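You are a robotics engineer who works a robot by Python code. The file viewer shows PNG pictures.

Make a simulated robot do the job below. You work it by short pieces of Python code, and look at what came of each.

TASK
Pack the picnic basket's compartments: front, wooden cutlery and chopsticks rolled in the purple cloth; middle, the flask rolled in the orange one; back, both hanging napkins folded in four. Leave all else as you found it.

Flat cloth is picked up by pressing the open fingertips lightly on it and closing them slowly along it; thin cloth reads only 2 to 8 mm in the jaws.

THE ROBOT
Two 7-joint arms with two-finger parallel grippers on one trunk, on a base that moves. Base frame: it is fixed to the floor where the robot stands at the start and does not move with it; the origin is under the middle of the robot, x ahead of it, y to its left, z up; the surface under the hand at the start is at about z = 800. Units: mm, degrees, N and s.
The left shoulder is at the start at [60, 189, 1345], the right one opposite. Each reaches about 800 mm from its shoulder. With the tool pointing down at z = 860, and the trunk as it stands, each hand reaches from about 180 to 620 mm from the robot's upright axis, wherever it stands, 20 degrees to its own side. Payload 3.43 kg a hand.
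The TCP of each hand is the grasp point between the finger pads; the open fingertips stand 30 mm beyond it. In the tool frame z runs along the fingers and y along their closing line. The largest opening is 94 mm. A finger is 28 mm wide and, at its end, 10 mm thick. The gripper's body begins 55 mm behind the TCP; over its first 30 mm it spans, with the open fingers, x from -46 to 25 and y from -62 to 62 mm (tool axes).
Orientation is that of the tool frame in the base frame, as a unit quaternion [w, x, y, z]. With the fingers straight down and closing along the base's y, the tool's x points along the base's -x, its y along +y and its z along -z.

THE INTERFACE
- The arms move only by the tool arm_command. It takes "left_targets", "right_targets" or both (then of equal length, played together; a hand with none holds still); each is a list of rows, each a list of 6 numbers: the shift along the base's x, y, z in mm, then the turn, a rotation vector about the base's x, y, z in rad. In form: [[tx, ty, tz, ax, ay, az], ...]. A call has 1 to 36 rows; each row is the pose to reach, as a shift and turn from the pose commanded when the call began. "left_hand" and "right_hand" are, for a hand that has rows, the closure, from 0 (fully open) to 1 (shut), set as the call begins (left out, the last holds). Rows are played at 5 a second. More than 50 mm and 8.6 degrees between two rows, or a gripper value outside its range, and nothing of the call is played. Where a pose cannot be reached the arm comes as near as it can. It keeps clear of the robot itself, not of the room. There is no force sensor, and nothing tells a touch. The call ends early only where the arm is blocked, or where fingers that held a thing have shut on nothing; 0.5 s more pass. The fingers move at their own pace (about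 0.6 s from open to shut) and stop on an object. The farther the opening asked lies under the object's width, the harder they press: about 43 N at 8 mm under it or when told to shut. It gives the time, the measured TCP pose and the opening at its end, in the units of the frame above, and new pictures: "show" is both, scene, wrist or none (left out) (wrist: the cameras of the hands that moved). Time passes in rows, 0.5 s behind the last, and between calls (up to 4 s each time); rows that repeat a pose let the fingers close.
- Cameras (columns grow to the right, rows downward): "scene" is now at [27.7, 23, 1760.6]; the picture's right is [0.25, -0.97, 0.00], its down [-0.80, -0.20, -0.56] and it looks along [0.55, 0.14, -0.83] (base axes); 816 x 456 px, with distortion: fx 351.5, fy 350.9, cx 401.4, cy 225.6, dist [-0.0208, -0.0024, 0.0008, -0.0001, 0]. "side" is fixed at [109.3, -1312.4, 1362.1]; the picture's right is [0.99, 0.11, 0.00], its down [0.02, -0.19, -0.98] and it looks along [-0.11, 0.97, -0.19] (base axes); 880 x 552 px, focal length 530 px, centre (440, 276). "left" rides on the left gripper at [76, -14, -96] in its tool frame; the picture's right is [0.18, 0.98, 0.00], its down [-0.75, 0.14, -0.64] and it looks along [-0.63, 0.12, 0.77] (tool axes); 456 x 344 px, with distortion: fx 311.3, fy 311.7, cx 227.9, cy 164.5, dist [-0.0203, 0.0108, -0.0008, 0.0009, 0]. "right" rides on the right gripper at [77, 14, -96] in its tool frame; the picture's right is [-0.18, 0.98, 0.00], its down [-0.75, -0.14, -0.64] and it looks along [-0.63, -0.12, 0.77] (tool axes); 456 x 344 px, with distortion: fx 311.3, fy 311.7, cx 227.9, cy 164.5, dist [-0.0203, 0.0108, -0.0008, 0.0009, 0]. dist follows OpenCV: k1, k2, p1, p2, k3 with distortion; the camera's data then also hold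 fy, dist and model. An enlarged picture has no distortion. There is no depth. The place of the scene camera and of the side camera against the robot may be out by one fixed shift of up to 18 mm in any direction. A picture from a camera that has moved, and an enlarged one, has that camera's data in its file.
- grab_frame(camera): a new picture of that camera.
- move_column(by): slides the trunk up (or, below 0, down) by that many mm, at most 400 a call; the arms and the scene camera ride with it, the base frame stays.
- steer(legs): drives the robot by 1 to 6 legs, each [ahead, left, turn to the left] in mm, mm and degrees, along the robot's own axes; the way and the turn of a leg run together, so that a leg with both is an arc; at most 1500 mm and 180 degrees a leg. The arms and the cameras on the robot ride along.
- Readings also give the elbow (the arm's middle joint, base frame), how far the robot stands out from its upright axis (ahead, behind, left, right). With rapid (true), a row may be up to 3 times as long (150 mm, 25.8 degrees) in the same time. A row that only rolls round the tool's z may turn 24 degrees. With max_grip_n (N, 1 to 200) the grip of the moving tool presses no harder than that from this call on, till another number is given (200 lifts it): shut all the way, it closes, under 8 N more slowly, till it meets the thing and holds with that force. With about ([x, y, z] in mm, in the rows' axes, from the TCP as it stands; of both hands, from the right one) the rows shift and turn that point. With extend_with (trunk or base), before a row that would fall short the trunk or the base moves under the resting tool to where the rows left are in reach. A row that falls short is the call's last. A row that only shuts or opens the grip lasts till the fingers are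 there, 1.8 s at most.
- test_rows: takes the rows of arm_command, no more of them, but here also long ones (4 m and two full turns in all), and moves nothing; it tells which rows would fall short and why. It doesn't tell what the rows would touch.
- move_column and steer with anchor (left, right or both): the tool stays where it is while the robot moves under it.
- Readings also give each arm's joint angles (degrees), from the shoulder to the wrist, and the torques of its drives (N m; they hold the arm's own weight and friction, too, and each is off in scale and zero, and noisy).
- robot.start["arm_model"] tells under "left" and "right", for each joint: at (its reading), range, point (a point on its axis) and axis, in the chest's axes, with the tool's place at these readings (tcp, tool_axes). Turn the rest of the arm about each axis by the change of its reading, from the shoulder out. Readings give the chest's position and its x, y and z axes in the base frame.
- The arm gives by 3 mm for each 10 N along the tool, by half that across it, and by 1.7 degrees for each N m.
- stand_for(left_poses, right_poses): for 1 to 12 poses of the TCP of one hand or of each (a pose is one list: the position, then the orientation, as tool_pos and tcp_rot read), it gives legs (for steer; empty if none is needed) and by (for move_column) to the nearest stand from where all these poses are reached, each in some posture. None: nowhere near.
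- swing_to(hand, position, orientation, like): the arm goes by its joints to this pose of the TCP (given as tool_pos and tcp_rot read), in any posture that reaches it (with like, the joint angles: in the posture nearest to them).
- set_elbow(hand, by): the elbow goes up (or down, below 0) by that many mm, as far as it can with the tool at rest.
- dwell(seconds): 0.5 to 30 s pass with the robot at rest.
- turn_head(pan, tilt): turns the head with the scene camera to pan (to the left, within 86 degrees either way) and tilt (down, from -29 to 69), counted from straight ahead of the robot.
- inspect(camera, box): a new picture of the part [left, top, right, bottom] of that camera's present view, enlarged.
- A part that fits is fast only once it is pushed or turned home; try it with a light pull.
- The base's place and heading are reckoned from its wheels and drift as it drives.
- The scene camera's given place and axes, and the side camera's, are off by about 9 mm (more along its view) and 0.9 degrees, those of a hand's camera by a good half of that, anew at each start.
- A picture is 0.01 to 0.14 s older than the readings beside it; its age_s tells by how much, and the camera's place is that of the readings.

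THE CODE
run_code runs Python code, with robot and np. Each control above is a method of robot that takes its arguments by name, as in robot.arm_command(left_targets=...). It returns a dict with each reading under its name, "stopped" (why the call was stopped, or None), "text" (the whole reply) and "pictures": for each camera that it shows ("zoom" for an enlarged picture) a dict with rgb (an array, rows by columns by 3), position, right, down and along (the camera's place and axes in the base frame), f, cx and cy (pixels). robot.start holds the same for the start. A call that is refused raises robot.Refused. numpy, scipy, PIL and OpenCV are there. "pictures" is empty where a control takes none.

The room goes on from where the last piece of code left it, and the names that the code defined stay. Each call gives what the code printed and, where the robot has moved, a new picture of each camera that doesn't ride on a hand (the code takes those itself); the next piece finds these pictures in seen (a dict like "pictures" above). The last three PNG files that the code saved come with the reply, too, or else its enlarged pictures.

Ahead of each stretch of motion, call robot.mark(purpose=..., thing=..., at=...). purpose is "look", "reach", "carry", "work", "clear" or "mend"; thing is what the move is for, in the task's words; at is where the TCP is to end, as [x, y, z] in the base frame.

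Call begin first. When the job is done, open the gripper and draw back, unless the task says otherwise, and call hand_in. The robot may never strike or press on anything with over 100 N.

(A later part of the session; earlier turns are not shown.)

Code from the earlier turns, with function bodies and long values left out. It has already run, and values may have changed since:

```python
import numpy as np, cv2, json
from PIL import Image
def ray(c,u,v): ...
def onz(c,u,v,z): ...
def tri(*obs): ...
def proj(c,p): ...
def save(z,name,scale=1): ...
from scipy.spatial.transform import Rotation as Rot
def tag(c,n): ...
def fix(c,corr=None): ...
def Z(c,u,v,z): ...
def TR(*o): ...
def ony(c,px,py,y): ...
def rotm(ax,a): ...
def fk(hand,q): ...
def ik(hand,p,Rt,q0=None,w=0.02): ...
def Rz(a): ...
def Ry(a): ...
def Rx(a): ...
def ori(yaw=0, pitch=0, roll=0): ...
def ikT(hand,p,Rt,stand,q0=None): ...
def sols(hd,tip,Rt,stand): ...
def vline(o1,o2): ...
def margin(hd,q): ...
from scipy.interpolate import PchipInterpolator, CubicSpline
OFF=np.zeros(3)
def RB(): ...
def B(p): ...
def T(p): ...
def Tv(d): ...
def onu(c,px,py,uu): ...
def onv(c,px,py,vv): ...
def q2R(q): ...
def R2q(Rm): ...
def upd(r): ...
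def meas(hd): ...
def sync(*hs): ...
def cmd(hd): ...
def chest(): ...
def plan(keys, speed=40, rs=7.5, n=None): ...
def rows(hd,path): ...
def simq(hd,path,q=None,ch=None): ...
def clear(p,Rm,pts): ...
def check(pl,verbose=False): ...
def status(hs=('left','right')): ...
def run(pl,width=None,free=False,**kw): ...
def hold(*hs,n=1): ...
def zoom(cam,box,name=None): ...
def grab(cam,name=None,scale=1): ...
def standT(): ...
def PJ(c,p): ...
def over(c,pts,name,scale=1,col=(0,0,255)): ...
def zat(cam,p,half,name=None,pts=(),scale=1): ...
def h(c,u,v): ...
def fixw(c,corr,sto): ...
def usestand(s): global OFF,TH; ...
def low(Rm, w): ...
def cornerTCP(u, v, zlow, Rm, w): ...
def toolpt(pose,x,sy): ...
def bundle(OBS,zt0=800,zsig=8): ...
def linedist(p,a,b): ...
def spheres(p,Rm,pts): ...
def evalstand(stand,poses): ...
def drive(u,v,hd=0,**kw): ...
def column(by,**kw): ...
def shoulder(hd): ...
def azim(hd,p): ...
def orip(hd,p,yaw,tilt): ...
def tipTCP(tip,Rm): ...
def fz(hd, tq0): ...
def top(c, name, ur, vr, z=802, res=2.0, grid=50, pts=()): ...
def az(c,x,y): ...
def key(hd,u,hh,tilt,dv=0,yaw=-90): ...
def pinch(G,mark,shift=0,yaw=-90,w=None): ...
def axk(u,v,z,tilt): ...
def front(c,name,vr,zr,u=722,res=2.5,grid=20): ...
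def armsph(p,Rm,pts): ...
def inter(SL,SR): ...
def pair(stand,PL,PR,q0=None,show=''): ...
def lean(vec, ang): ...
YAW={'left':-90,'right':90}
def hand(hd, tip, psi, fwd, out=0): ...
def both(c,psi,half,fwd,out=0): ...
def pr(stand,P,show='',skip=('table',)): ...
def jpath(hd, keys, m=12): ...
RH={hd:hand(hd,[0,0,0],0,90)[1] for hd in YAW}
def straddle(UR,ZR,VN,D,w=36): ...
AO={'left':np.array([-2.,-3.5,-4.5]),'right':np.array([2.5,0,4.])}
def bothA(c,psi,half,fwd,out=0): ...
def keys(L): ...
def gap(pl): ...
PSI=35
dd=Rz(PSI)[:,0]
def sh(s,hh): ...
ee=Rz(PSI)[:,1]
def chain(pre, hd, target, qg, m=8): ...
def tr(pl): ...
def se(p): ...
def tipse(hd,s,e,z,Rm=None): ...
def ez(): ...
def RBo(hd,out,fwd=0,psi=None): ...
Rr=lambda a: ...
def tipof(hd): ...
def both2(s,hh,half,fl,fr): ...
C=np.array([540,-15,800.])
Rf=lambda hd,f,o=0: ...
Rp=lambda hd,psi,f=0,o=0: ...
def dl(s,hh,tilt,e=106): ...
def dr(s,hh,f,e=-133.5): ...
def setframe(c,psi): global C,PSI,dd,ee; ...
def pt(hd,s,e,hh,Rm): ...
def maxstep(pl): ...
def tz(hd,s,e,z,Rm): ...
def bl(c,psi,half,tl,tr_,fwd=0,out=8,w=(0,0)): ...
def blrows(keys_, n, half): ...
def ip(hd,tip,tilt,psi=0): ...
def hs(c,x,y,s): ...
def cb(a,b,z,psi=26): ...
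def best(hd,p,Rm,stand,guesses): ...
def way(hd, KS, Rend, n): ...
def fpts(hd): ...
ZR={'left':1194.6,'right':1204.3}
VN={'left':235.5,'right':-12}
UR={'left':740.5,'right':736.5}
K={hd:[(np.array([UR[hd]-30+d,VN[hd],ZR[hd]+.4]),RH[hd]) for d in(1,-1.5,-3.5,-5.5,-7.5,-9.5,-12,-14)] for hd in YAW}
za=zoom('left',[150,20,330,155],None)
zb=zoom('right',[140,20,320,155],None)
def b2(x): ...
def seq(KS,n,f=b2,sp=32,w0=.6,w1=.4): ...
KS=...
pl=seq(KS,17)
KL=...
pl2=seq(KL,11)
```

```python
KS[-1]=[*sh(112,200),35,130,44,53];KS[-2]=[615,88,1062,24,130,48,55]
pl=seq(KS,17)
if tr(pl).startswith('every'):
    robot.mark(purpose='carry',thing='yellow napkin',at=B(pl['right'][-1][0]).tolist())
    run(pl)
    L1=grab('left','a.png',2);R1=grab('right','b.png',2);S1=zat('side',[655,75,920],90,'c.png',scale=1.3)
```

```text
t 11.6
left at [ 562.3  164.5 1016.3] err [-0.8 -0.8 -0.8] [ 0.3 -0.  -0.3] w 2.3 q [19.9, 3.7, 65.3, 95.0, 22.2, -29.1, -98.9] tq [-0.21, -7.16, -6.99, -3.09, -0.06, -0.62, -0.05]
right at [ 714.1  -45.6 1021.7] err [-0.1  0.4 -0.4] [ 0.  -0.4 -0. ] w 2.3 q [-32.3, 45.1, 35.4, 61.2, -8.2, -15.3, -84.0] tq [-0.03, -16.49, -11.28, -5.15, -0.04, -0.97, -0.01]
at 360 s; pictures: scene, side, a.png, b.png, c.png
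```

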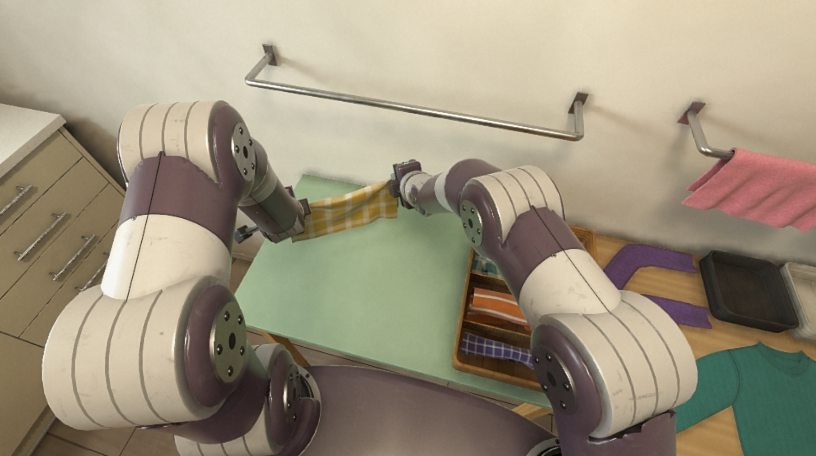

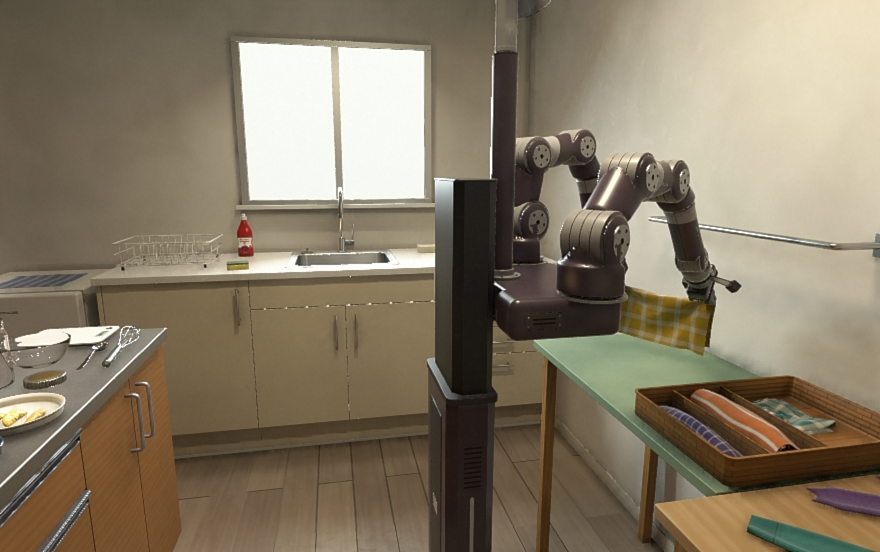

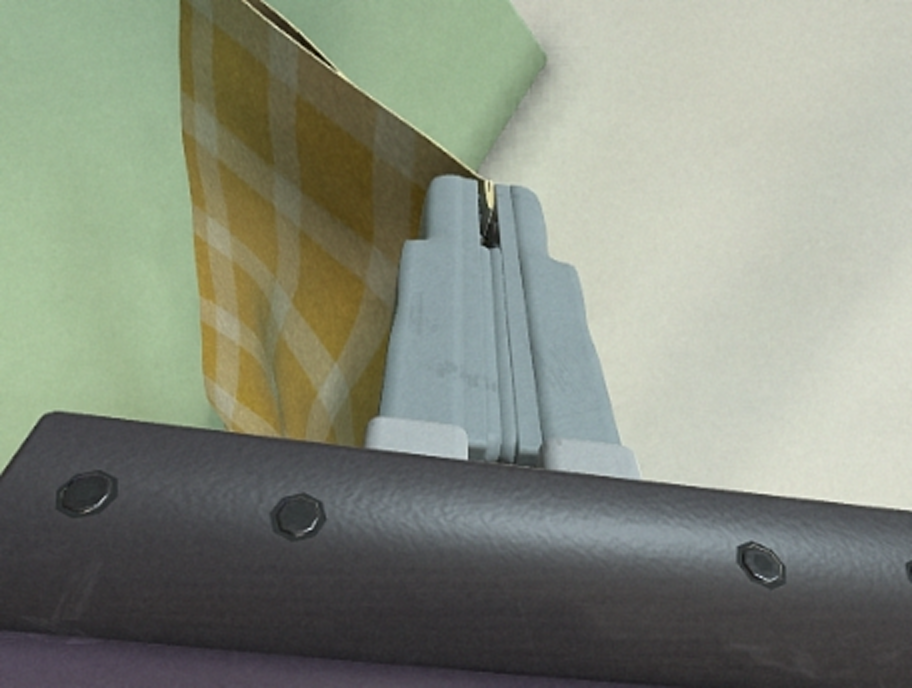

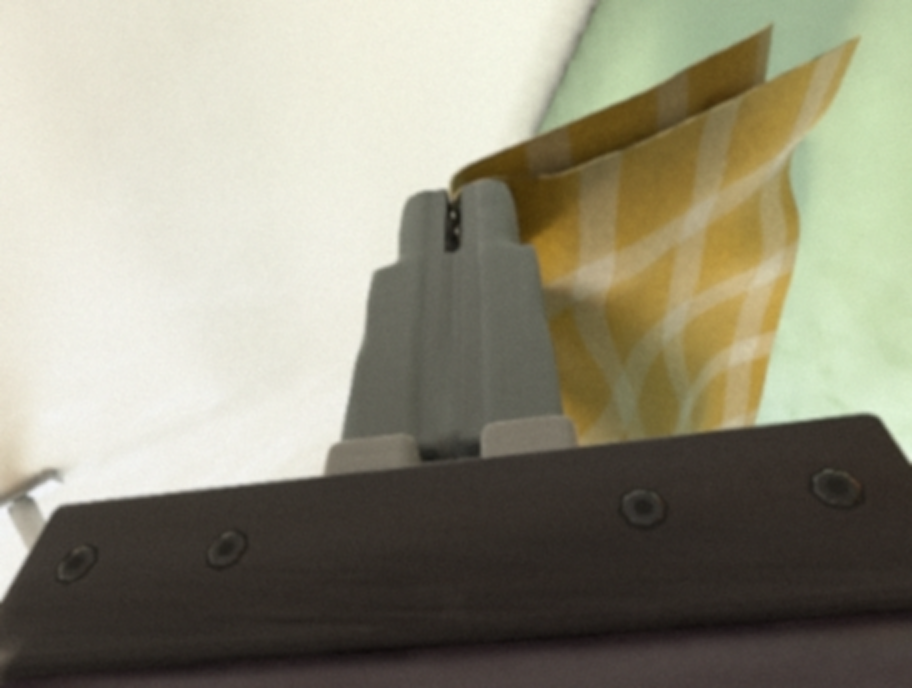

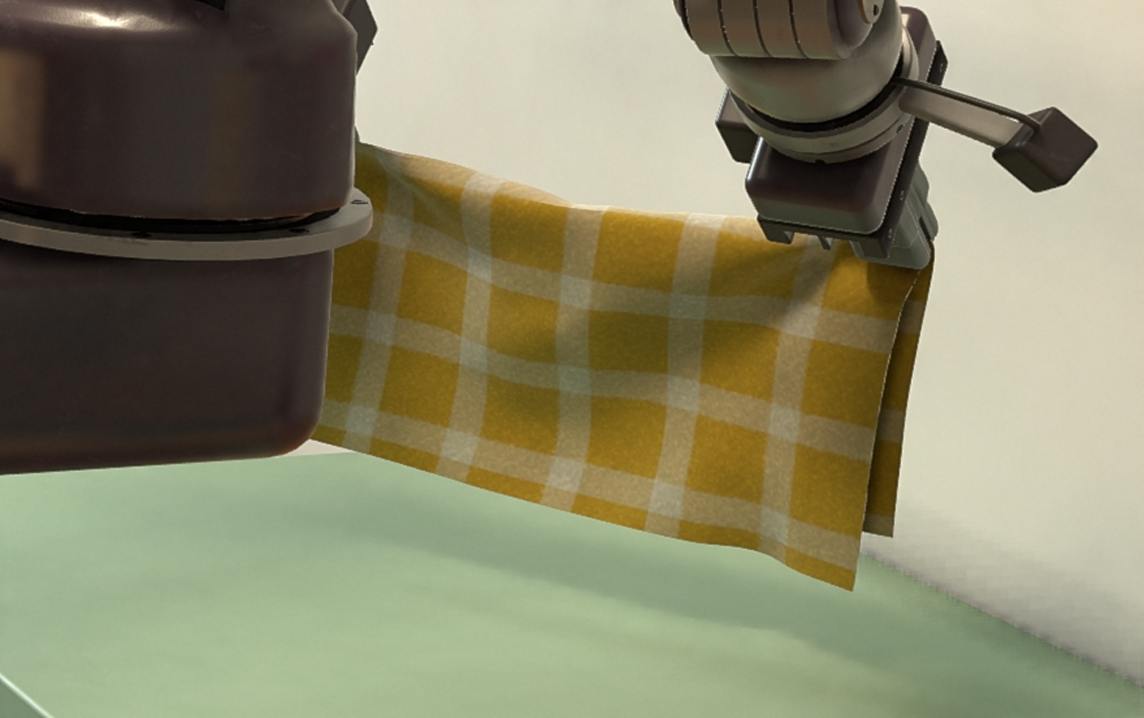

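```python
tl=meas('left')[0]+30*meas('left')[1][:,2];trr=meas('right')[0]+30*meas('right')[1][:,2];print(tl,trr,np.linalg.norm((tl-AO['left'])-(trr-AO['right'])))
S2=zat('scene',[655,75,930],70,None);over(S2,[(tl-AO['left'])*(1-s)+(trr-AO['right'])*s for s in np.linspace(0,1,11)],'a.png',1.5,col=(255,0,0))
print('front corner',TR(h(R1,860,38),hs(S1,853,590,1.3)),'back corner',TR(h(R1,772,22),hs(S1,892,536,1.3)))
```

```text
[579.4 176.4 994.8] [ 733.8  -31.9 1003.8] 259.47534694147856
front corner (array([731.2, -31.1, 836.9]), [1.8, 1.8]) back corner (array([751.8, -28.1, 859.7]), [1.1, 1.1])
at 360 s; pictures: a.png
```

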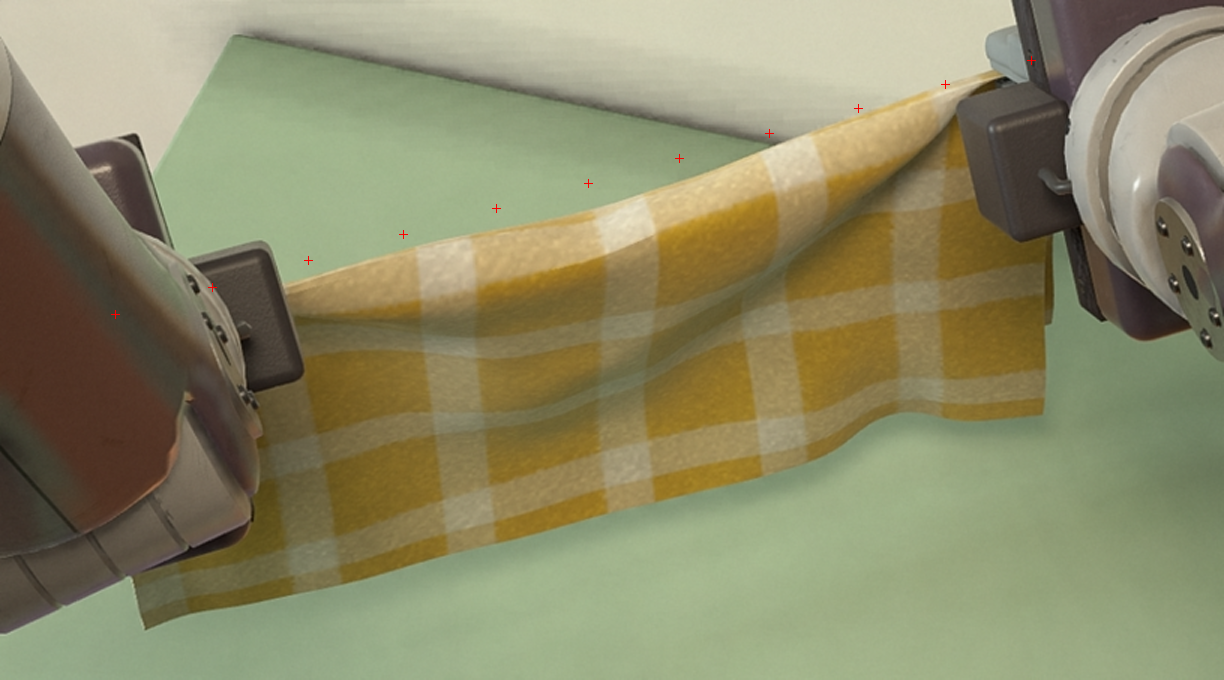

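```python
KL=[[*sh(112,200),35,130,44,53],[*sh(80,166),35,131,43,52],[*sh(4,96),35,131.3,38,45],[*sh(-54,40),35,131.3,32,37],[*sh(-82,13),35,131.3,28,32]]
pl=seq(KL,13)
check(pl);print(maxstep(pl))
if tr(pl).startswith('every'):
    robot.mark(purpose='work',thing='yellow napkin',at=B(pl['right'][-1][0]).tolist())
    run(pl)
    L1=grab('left','a.png',2);R1=grab('right','b.png',2);S1=zat('scene',[565,10,800],110,'c.png',scale=1.5)
```

```text
t 8.2
left 13 rows; err 0.0 end q [  6.2  24.4  88.   85.5  19.  -44.5 -77.7] max dq [1.5 2.8 2.6 1.9 1.  2.9 2.1] {'table': 59}
right 13 rows; err 0.0 end q [-30.8  48.2  50.4  73.7  -5.7 -24.4 -88.5] max dq [0.2 1.1 2.3 1.8 0.9 3.  1.2] {'basket': 35}
every row is in reach
(np.float64(2.674157570401118), np.float64(22.157350367457692))
left at [408.1  58.  835. ] err [-0.8 -0.9  0. ] [-0.1 -0.2 -0.5] w 2.3 q [6.2, 25.3, 87.0, 86.8, 18.1, -45.9, -77.2] tq [0.06, -6.27, -3.26, 0.55, 0.01, -0.19, -0.05]
right at [ 562.8 -153.4  842.1] err [ 0.1  0.3 -0.3] [ 0.1 -0.2 -0. ] w 2.3 q [-31.0, 49.4, 47.8, 76.0, -4.9, -25.5, -89.2] tq [0.34, -14.12, -7.24, -2.09, -0.03, -0.51, 0.03]
at 363 s; pictures: scene, side, a.png, b.png, c.png
```

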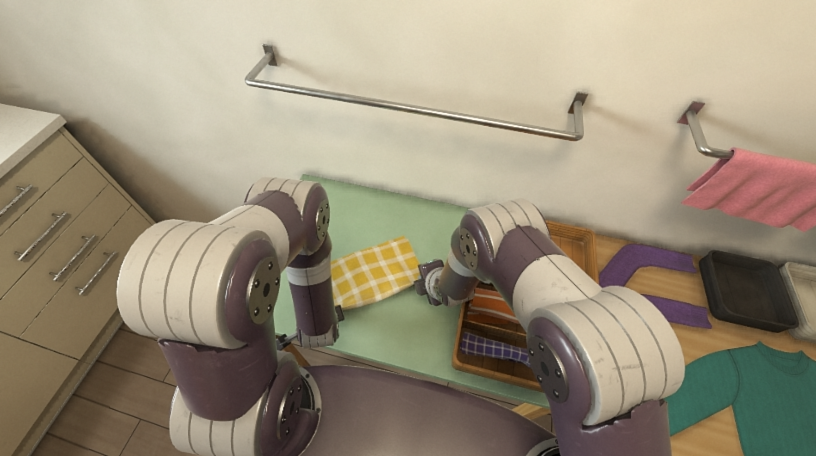

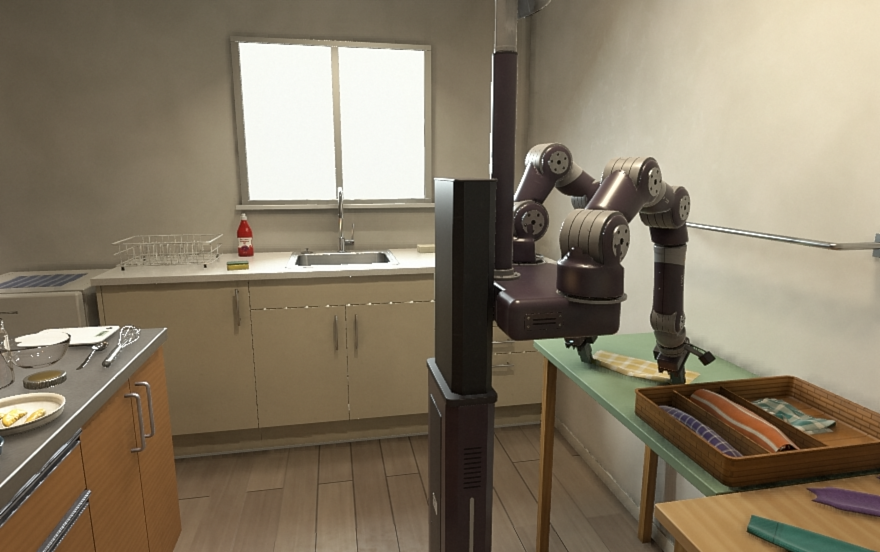

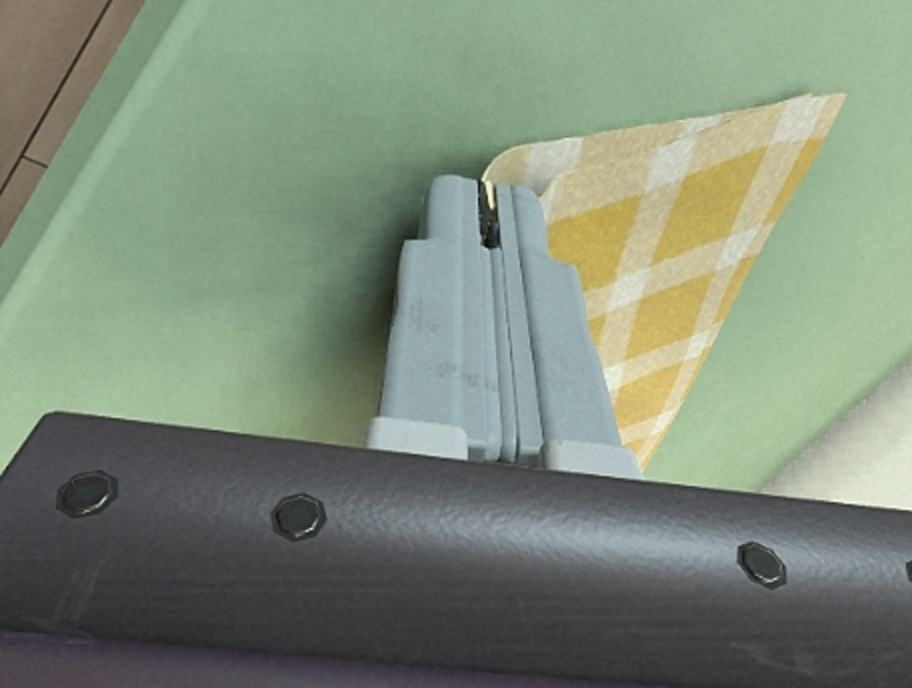

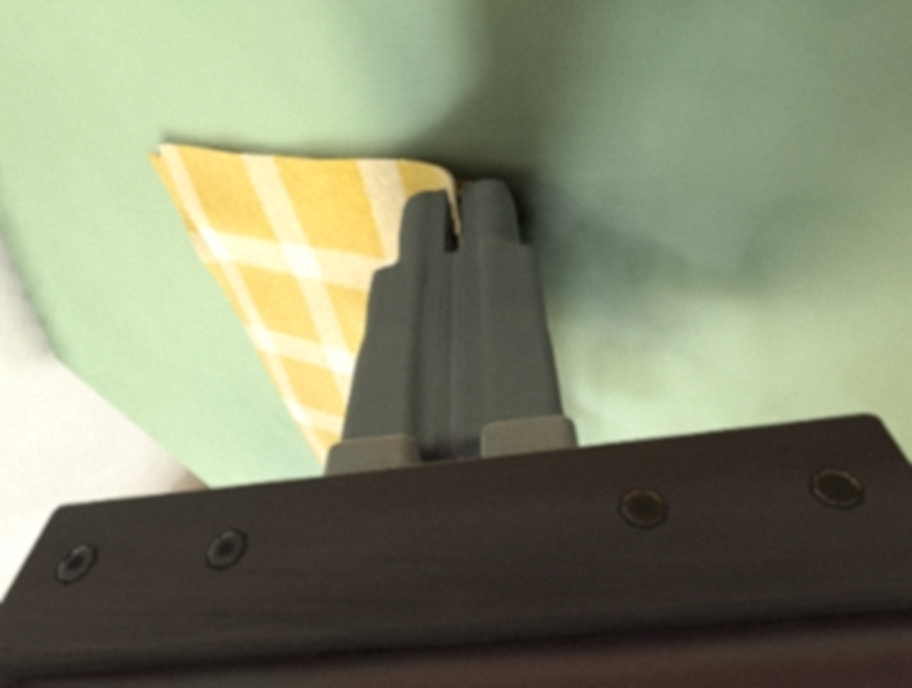

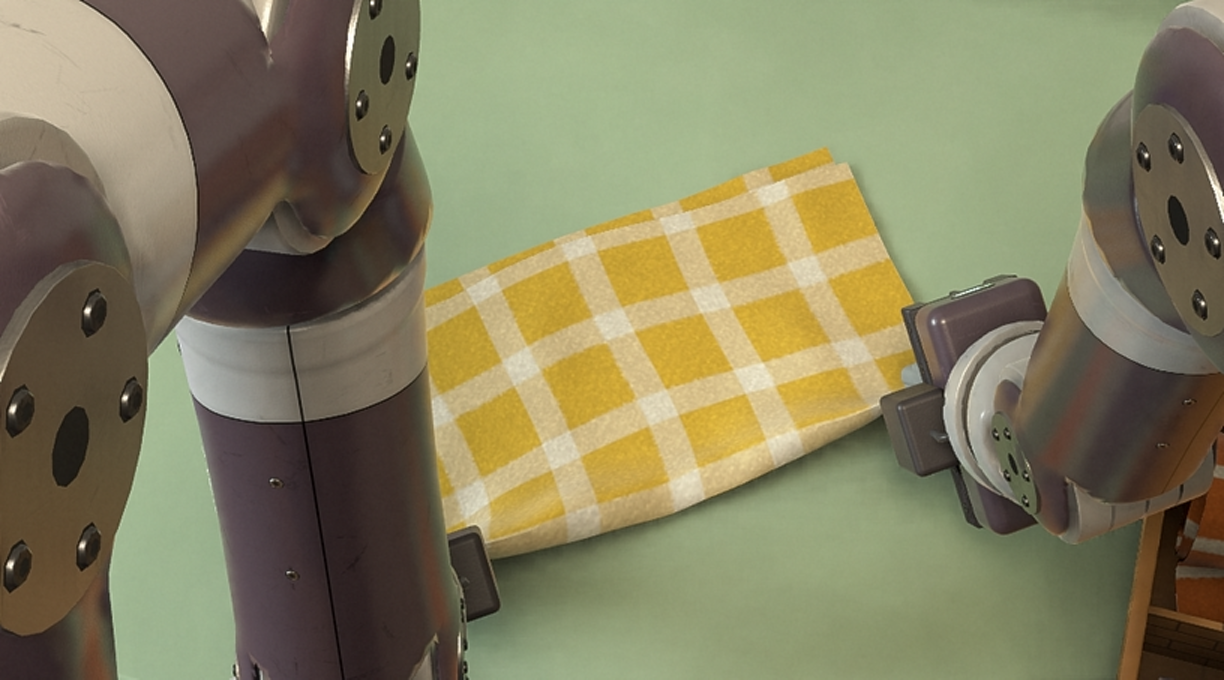

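```python
def topse(c,name,sr,er,z=801.5,res=3.0,grid=20):
    ss=np.arange(sr[1],sr[0],-1/res);es=np.arange(er[1],er[0],-1/res)
    S_,E_=np.meshgrid(ss,es,indexing='ij');Pt=C+S_[...,None]*dd+E_[...,None]*ee;Pt[...,2]=z;Pt=Pt@RB().T+OFF
    cc=fix(c);q=Pt-cc['position'];zz=q@cc['along'];x=q@cc['right']/zz;y=q@cc['down']/zz
    if 'dist' in cc:
        k1,k2,p1,p2,k3=cc['dist'];r2=x*x+y*y;k=1+k1*r2+k2*r2*r2;x,y=x*k,y*k
    im=cv2.remap(c['rgb'],(cc['cx']+cc['f']*x).astype('f4'),(cc['cy']+cc['f']*y).astype('f4'),cv2.INTER_CUBIC)
    for g in range(int(np.ceil(sr[0]/grid)*grid),int(sr[1]),grid):
        yy=int((sr[1]-g)*res);im[min(yy,im.shape[0]-1),::5]=(255,0,0);cv2.putText(im,str(g),(2,yy-2),0,.45,(255,0,0),1)
    for g in range(int(np.ceil(er[0]/grid)*grid),int(er[1]),grid):
        xx=int((er[1]-g)*res);im[::5,min(xx,im.shape[1]-1)]=(255,0,0);cv2.putText(im,str(g),(xx+2,12),0,.4,(255,0,0),1)
    Image.fromarray(im).save(name)
S1=zat('scene',[565,10,800],68,None);topse(S1,'a.png',(-110,110),(-170,170),res=3.6)
S2=zat('scene',sh(72,0),28,'b.png',scale=1.4)
S3=zat('side',[565,10,800],75,'c.png',scale=1.4)
```

```text
at 363 s; pictures: a.png, b.png, c.png
```

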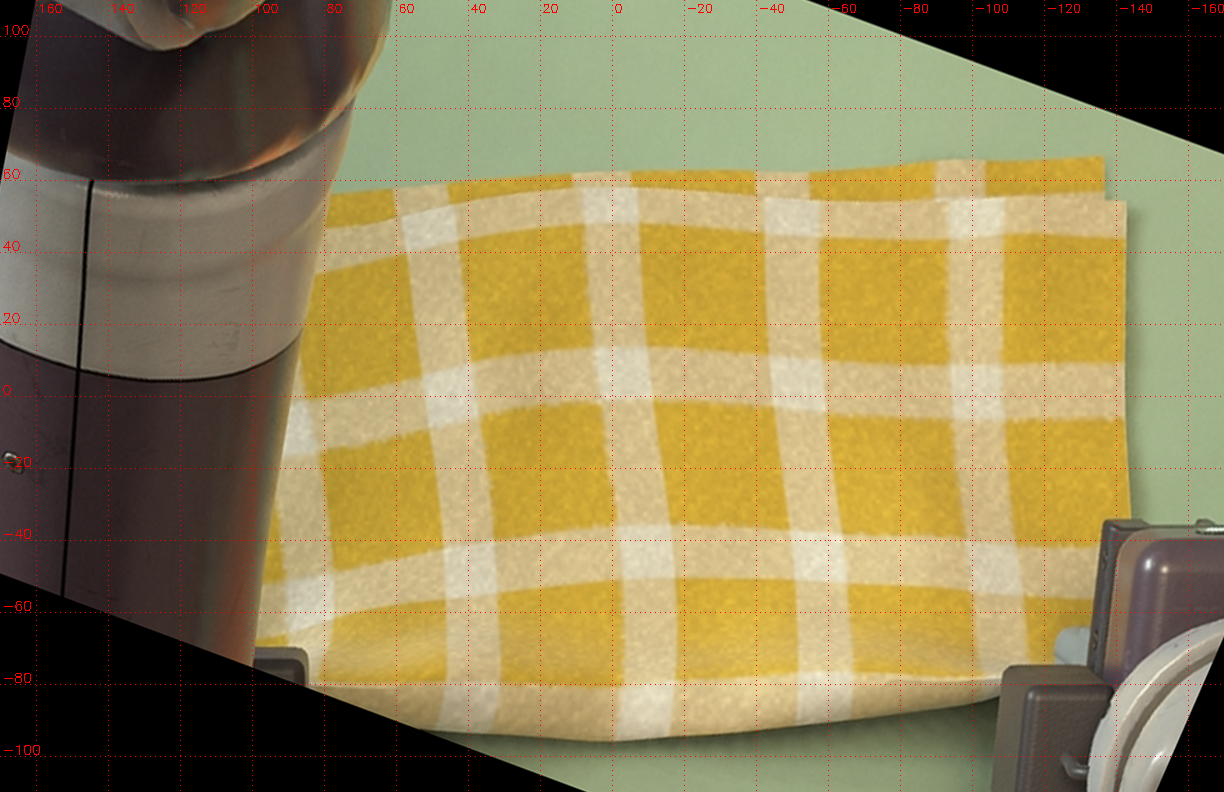

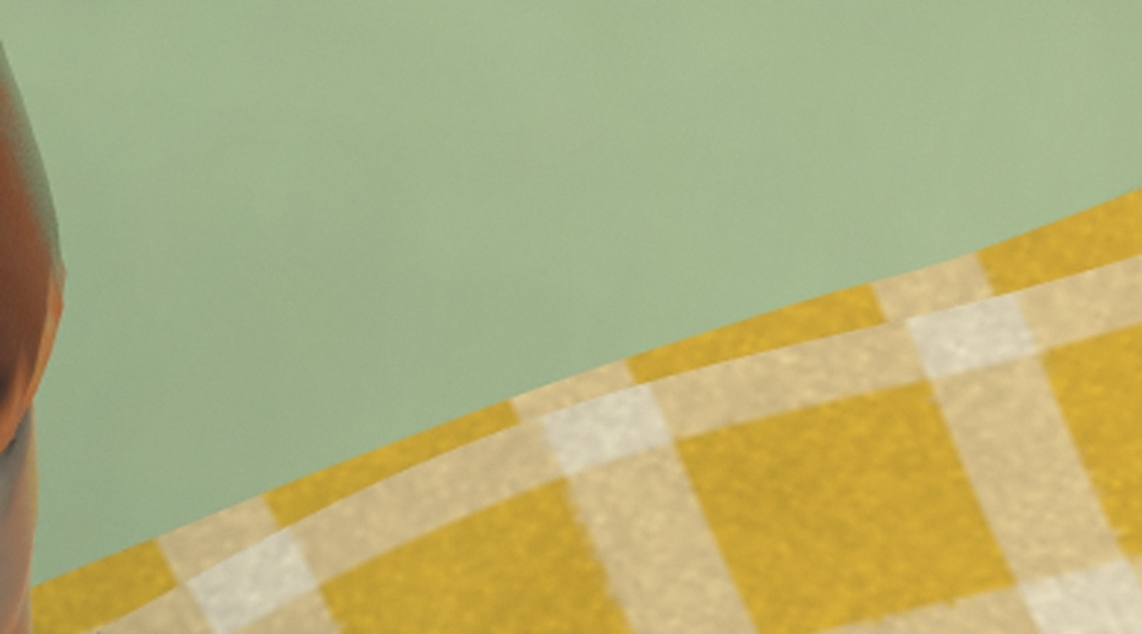

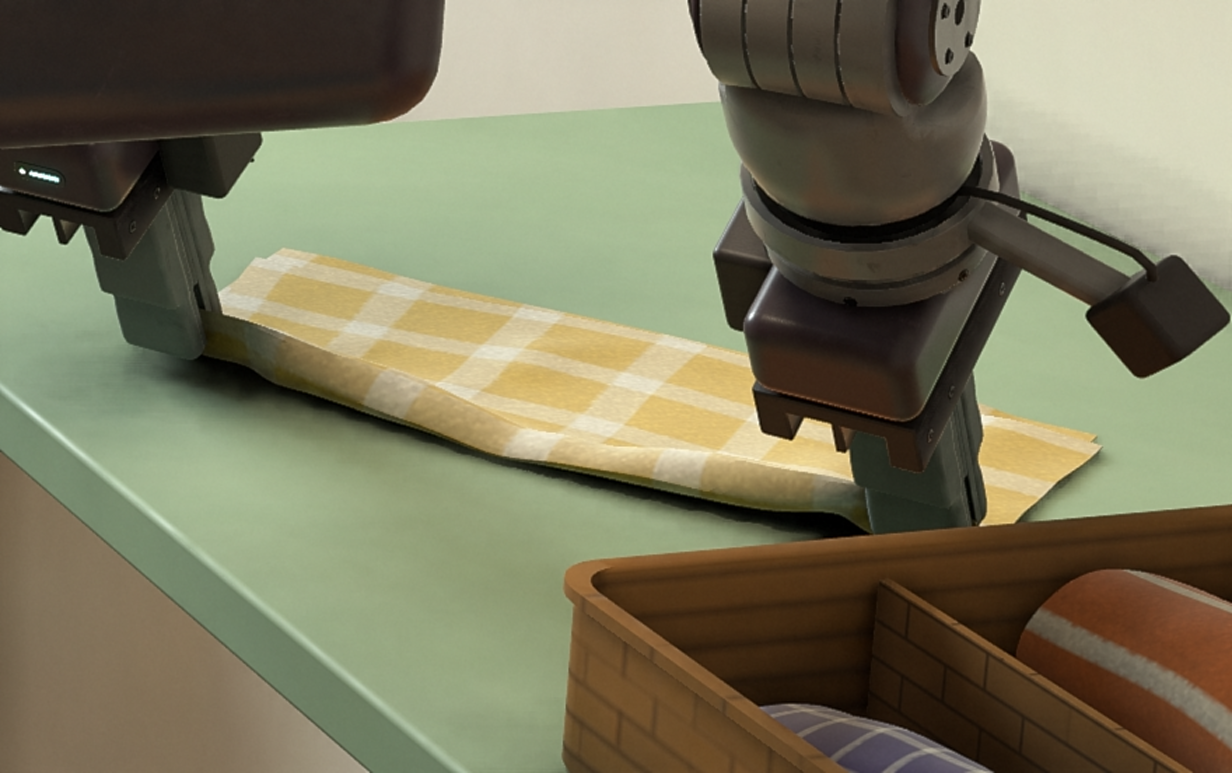

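```python
pl=keys([both2(s,13,hf,fl,fr) for s,hf,fl,fr in((-86,131.6,27,32),(-92,132,25,32),(-98,132.3,23,32),(-102,132.5,22,32),(-104,132.5,21,32))])
check(pl)
if tr(pl).startswith('every'):
    robot.mark(purpose='work',thing='yellow napkin',at=B(pl['right'][-1][0]).tolist())
    run(pl)
    S1=zat('scene',[550,0,800],68,None);topse(S1,'a.png',(-130,90),(-170,170),res=3.6)
    S3=zat('side',[550,0,800],75,'c.png',scale=1.4)
```

```text
left 5 rows; err 0.0 end q [  7.6  23.5  84.5  90.   15.7 -37.9 -76.5] max dq [0.4 0.7 0.7 1.1 0.8 2.1 0.3] {}
right 5 rows; err 0.0 end q [-30.4  47.4  50.3  79.1  -5.3 -28.8 -89.4] max dq [0.2 0.6 0.7 0.9 0.5 1.  0.3] {'basket': 23}
every row is in reach
left at [392.2  48.1 837. ] err [-0.8 -1.1  0.5] [-0.1 -0.1 -0.3] w 2.3 q [7.3, 23.1, 84.8, 90.6, 15.4, -38.6, -76.1] tq [-0.75, -5.31, -3.34, 0.44, 0.12, -0.07, -0.12]
right at [ 545.1 -166.5  842.3] err [-0.2  0.8 -0.1] [ 0.1 -0.2 -0. ] w 2.3 q [-30.6, 47.1, 50.6, 79.3, -4.8, -29.2, -89.8] tq [-0.43, -13.22, -7.21, -2.34, 0.09, -0.68, -0.07]
at 365 s; pictures: scene, side, a.png, c.png
```

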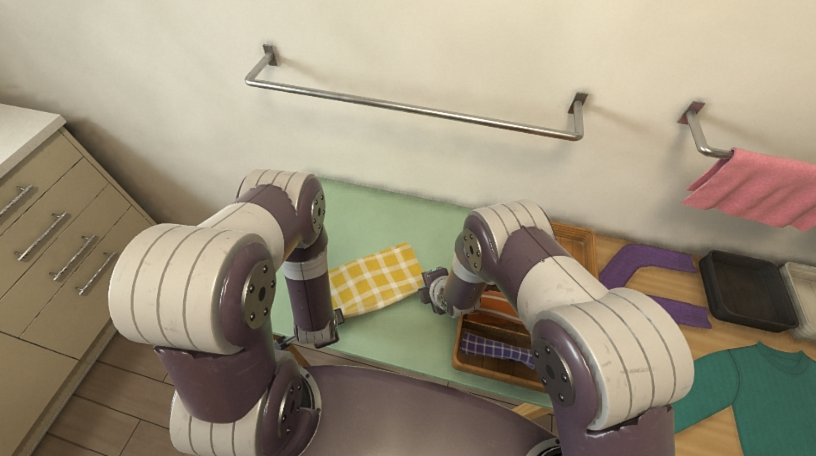

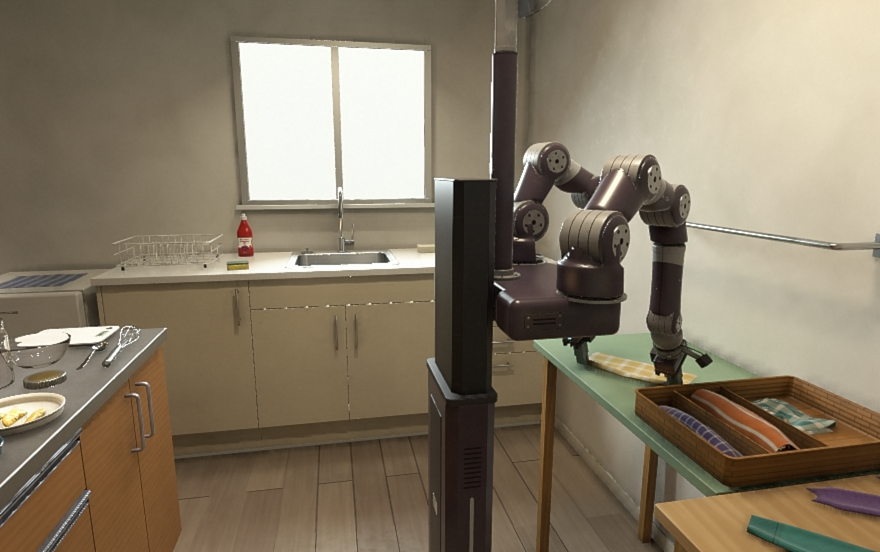

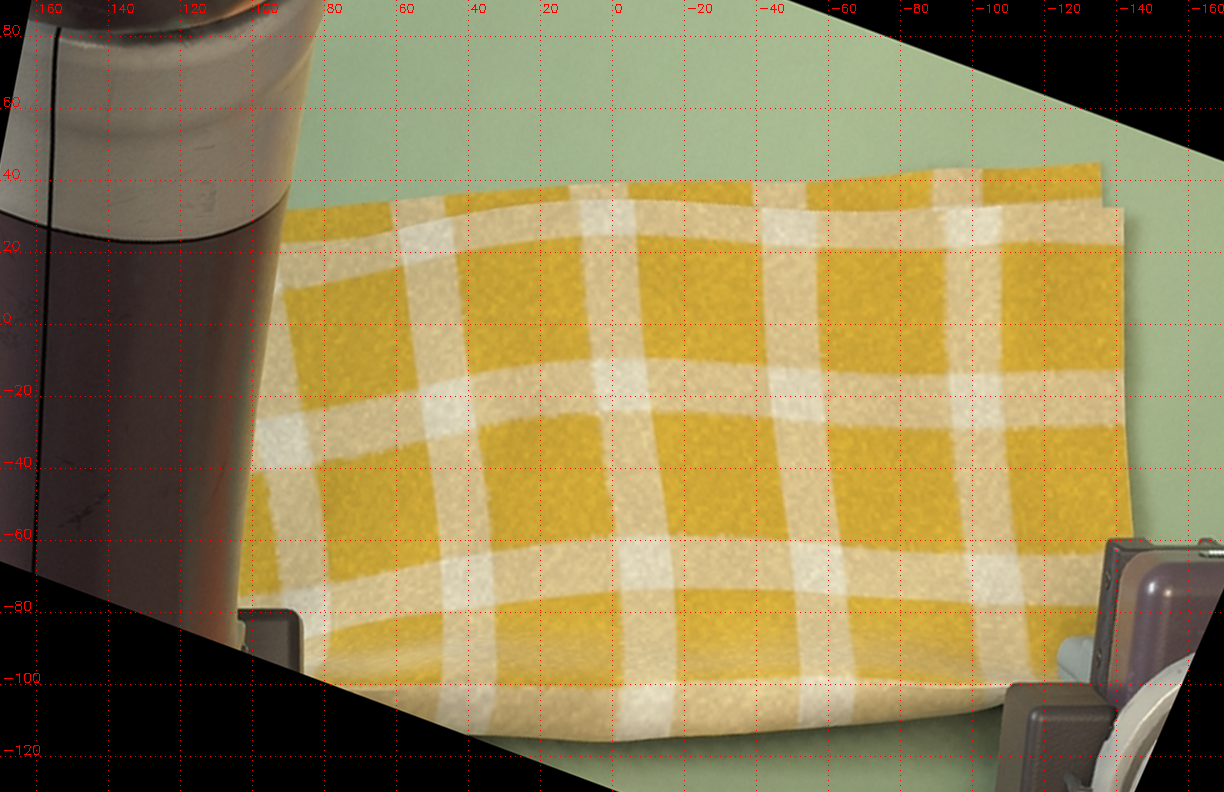

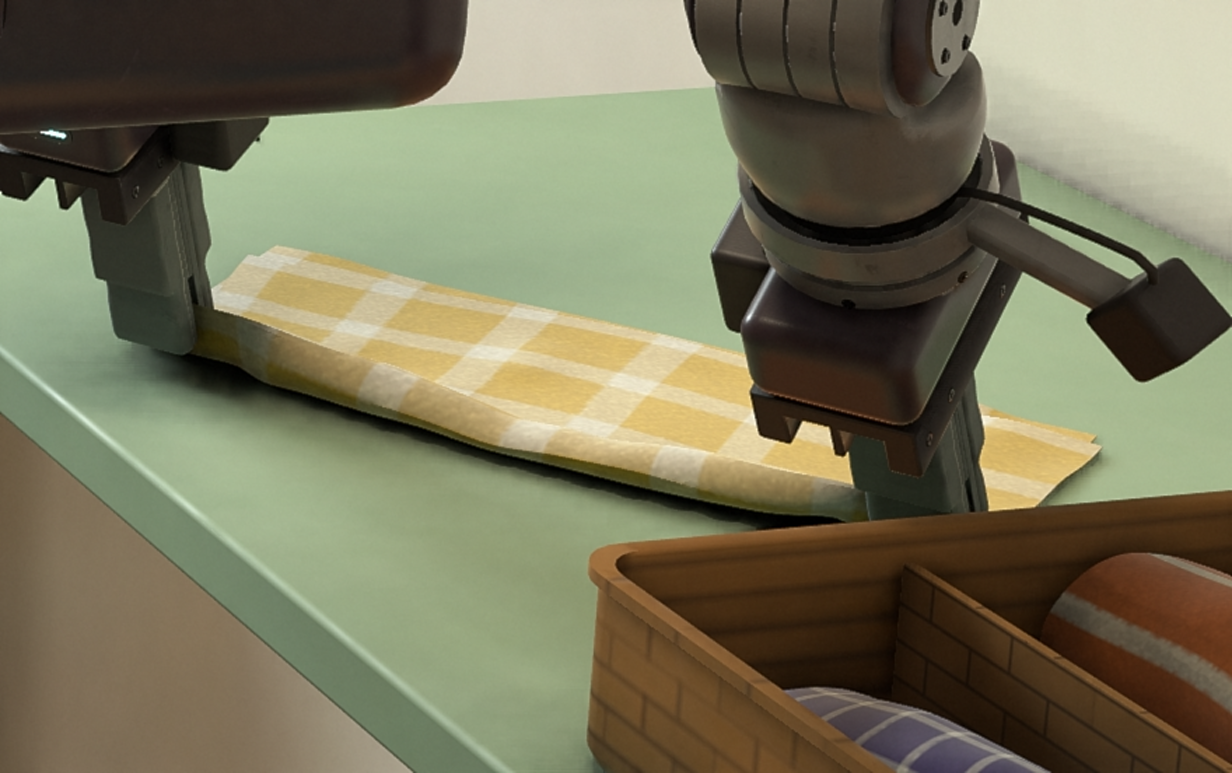

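```python
REL=keys([both2(s,hh,132.5,fl,fr) for s,hh,fl,fr in((-104.5,13.5,20,30),(-107,16,17,25),(-110,24,13,19),(-110,40,8,13))])
PB=PSI-90
def SB(hd,s,e,hh,out): return pt(hd,s,e,hh,Rp(hd,PB,0,out))
HB_={'left':SB('left',41,8,36,-8),'right':SB('right',-99,2,40,8)}
def tipP(P): return P[0]+30*P[1][:,2]
def SE(s,e,hh): return C+s*dd+e*ee+[0,0,hh]
Wl=way('left',[[0,*tipP(REL['left'][-1]),8,35,0],[.25,*SE(-85,118,66),2,14,0],[.6,*SE(-5,62,70),2,-20,0],[.85,*SE(34,17,52),6,-45,.6],[1,*tipP(HB_['left']),8,-55,1]],HB_['left'][1],15)
Wr=way('right',[[0,*tipP(REL['right'][-1]),13,35,0],[.25,*SE(-110,-112,76),7,14,0],[.6,*SE(-108,-55,76),6,-20,0],[.85,*SE(-101,-10,58),7,-45,.6],[1,*tipP(HB_['right']),8,-55,1]],HB_['right'][1],15)
pl={'left':REL['left']+Wl,'right':REL['right']+Wr}
check(pl,True);gap(pl);print(maxstep(pl))
```

```text
left 19 rows; err 0.0 end q [   4.8   40.3   54.4   64.9  -16.9   14.1 -133.3] max dq [3.2 2.9 4.1 3.7 9.8 8.9 8.4] {}
    [393.   49.2 837.2] [  8.2  23.3  83.8  90.5  15.2 -36.5 -76.7] 0.0
    [392.2  48.6 840.2] [  9.6  22.4  82.1  91.6  13.7 -32.3 -77. ] 0.0
    [391.4  48.1 848.7] [ 11.4  20.5  79.4  93.8  11.9 -26.2 -77.5] 0.0
    [393.5  49.5 865.2] [ 13.8  17.7  75.3  96.6   9.9 -17.3 -78.2] 0.0
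    [396.8  52.4 872.6] [ 17.   16.6  73.7  97.5   0.1 -14.3 -75.3] 0.0
    [405.6  55.1 884. ] [ 17.   15.8  70.5  97.8   0.1  -8.3 -81.2] 0.0
    [416.5  57.  892.5] [ 16.7  15.8  67.8  97.1   0.1  -3.3 -87.2] 0.0
    [428.6  57.6 896.2] [ 16.1  15.7  67.2  94.9  -2.9   0.2 -89.9] 0.0
    [444.9  57.6 897.6] [ 15.1  17.4  65.3  92.7  -0.3   2.6 -98.3] 0.0
    [465.8  57.7 898.7] [  14.1   19.7   63.1   89.5   -0.1    5.6 -104.5] 0.0
    [488.7  57.7 899.5] [  13.1   22.5   60.7   85.8   -0.1    9.  -110.7] 0.0
    [510.9  57.7 899.9] [  12.3   25.4   58.3   82.1   -0.1   12.2 -117.1] 0.0
    [530.3  57.4 899.7] [  11.5   28.2   56.2   78.8   -0.2   14.8 -123.7] 0.0
    [549.6  53.7 896.2] [  10.1   30.9   54.7   75.8   -2.3   15.1 -131.1] 0.0
    [567.1  47.8 890. ] [   8.4   33.6   53.7   73.1   -5.8   14.4 -136.4] 0.0
    [579.   42.4 882.7] [   6.9   35.9   53.3   70.6   -9.5   13.9 -138. ] 0.0
    [585.   38.4 874.3] [   5.9   37.8   53.5   68.3  -12.9   13.8 -137. ] 0.0
    [588.1  35.5 865.8] [   5.1   39.5   54.    66.   -15.6   13.9 -134.8] 0.0
    [588.6  34.2 861.2] [   4.8   40.3   54.4   64.9  -16.9   14.1 -133.3] 0.0
right 19 rows; err 0.0 end q [-49.7  48.5  41.1  64.1  -6.3  18.7  20.3] max dq [ 2.   4.8  4.9  7.6 19.1 13.7 18.8] {'basket': 26}
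    [ 545.6 -167.1  843.5] [-30.5  47.2  49.3  79.1  -5.5 -25.5 -89.1] 0.0
    [ 545.5 -167.2  847.2] [-30.7  46.8  46.6  79.1  -6.3 -17.6 -88.1] 0.0
    [ 545.4 -167.2  856.4] [-31.   46.9  42.1  79.9 -10.1  -8.  -84. ] 0.0
    [ 547.9 -165.5  873.2] [ -31.2   42.    47.    72.3    9.     5.7 -102.9] 0.0
    [ 546.3 -162.9  881.3] [-32.   41.2  46.1  72.7   0.    8.4 -89.8] 0.0
    [ 543.4 -158.1  893.9] [-32.8  40.1  44.7  73.    0.   12.8 -83.1] 0.0
    [ 539.8 -152.3  902.9] [-33.7  39.5  43.5  73.1   0.   16.1 -76. ] 0.0
    [ 535.4 -145.9  905.8] [-34.7  39.5  43.   73.    0.   17.5 -68.5] 0.0
    [ 529.8 -138.   905.8] [-36.   39.7  42.8  72.8   0.   18.1 -60.5] 0.0
    [ 523.5 -128.4  905.8] [-37.5  39.9  42.6  72.6  -0.   18.6 -52. ] 0.0
    [ 516.7 -117.7  905.8] [-39.2  40.3  42.3  72.2  -0.   19.1 -43.1] 0.0
    [ 510.  -106.5  905.8] [-40.9  40.7  41.9  71.7  -0.   19.6 -34.2] 0.0
    [503.7 -95.5 905.6] [-42.5  41.2  41.6  71.2  -0.   20.  -25. ] 0.0
    [496.6 -82.7 901.8] [-44.5  42.1  41.5  70.3  -0.4  19.6 -11.9] 0.0
    [489.8 -69.8 895.3] [-46.4  43.5  41.5  68.9  -1.6  19.    1.5] 0.0
    [485.3 -59.6 888.5] [-48.   45.1  41.4  67.3  -3.2  18.7  11.1] 0.0
    [483.1 -53.  882.2] [-48.9  46.6  41.3  65.8  -4.6  18.6  16.7] 0.0
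    [482.  -49.  876.6] [-49.5  47.9  41.2  64.6  -5.7  18.6  19.5] 0.0
    [481.8 -47.5 873.7] [-49.7  48.5  41.1  64.1  -6.3  18.7  20.3] 0.0
every row is in reach
gap [163 167 171 171 170 162 152 140 124 107  90  77  69  59  52  48  46  44
  42]
(np.float64(10.924917501626972), np.float64(22.866202087156356))
at 365 s; pictures: scene, side
```

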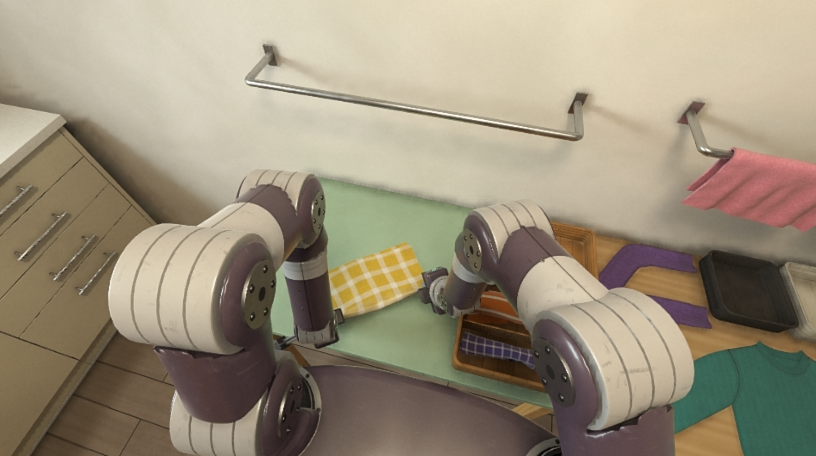

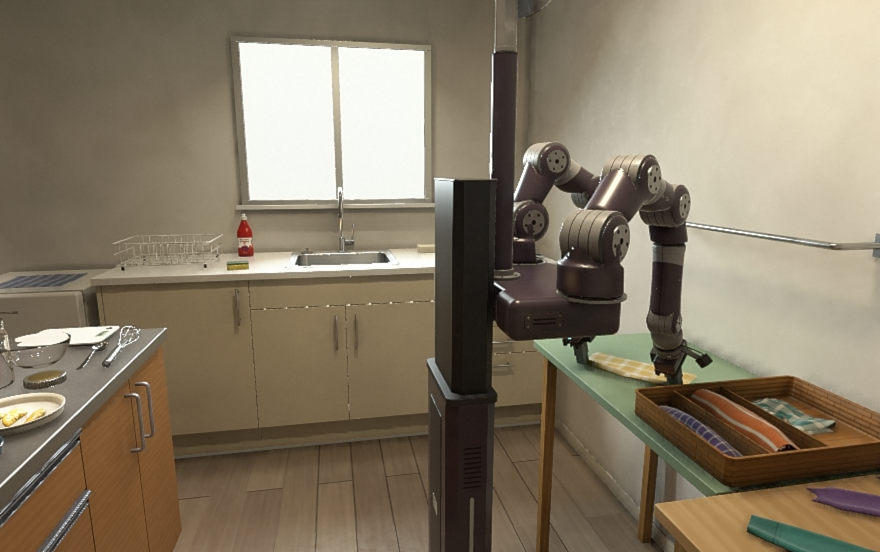

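```python
for i,tt in((2,19),(3,12)): REL['right'][i]=ip('right',tipP(REL['right'][i]),tt,35)
REL['left'][3]=ip('left',tipP(REL['left'][3]),8,35)
Wl=way('left',[[0,*tipP(REL['left'][-1]),8,35,0],[.25,*SE(-85,118,66),2,12,0],[.58,*SE(-5,62,70),2,-18,0],[.85,*SE(34,17,52),6,-38,.35],[1,*tipP(HB_['left']),8,-55,1]],HB_['left'][1],16)
Wr=way('right',[[0,*tipP(REL['right'][-1]),12,35,0],[.25,*SE(-110,-112,76),7,12,0],[.58,*SE(-108,-55,76),6,-18,0],[.85,*SE(-101,-10,58),7,-38,.35],[1,*tipP(HB_['right']),8,-55,1]],HB_['right'][1],16)
pl={'left':REL['left']+Wl,'right':REL['right']+Wr}
ms=maxstep(pl);print(ms)
if tr(pl).startswith('every') and ms[0]<8.5:
    robot.mark(purpose='clear',thing='yellow napkin',at=B(REL['right'][-1][0]).tolist())
    run(REL,width={'left':17,'right':17})
    S1=zat('scene',[550,0,800],68,None);topse(S1,'a.png',(-130,90),(-170,170),res=3.6)
    L1=grab('left','b.png',2);R1=grab('right','c.png',2)
```

```text
(np.float64(7.000000000000005), np.float64(22.77686492196175))
left at [392.6  50.6 865. ] err [-0.3 -0.1 -0.2] [-0.1 -0.2 -0.3] w 17.5 q [17.0, 16.7, 76.3, 97.0, -1.1, -18.2, -71.1] tq [-0.49, -6.02, -4.59, -0.53, 0.1, -0.19, -0.08]
right at [ 548.1 -164.5  873.7] err [0.1 0.4 0.4] [0.3 0.  0.2] w 17.1 q [-31.6, 45.7, 38.9, 78.5, 3.0, 4.8, -96.8] tq [0.45, -14.75, -8.04, -2.55, 0.07, -0.31, 0.0]
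at 366 s; pictures: scene, side, a.png, b.png, c.png
```

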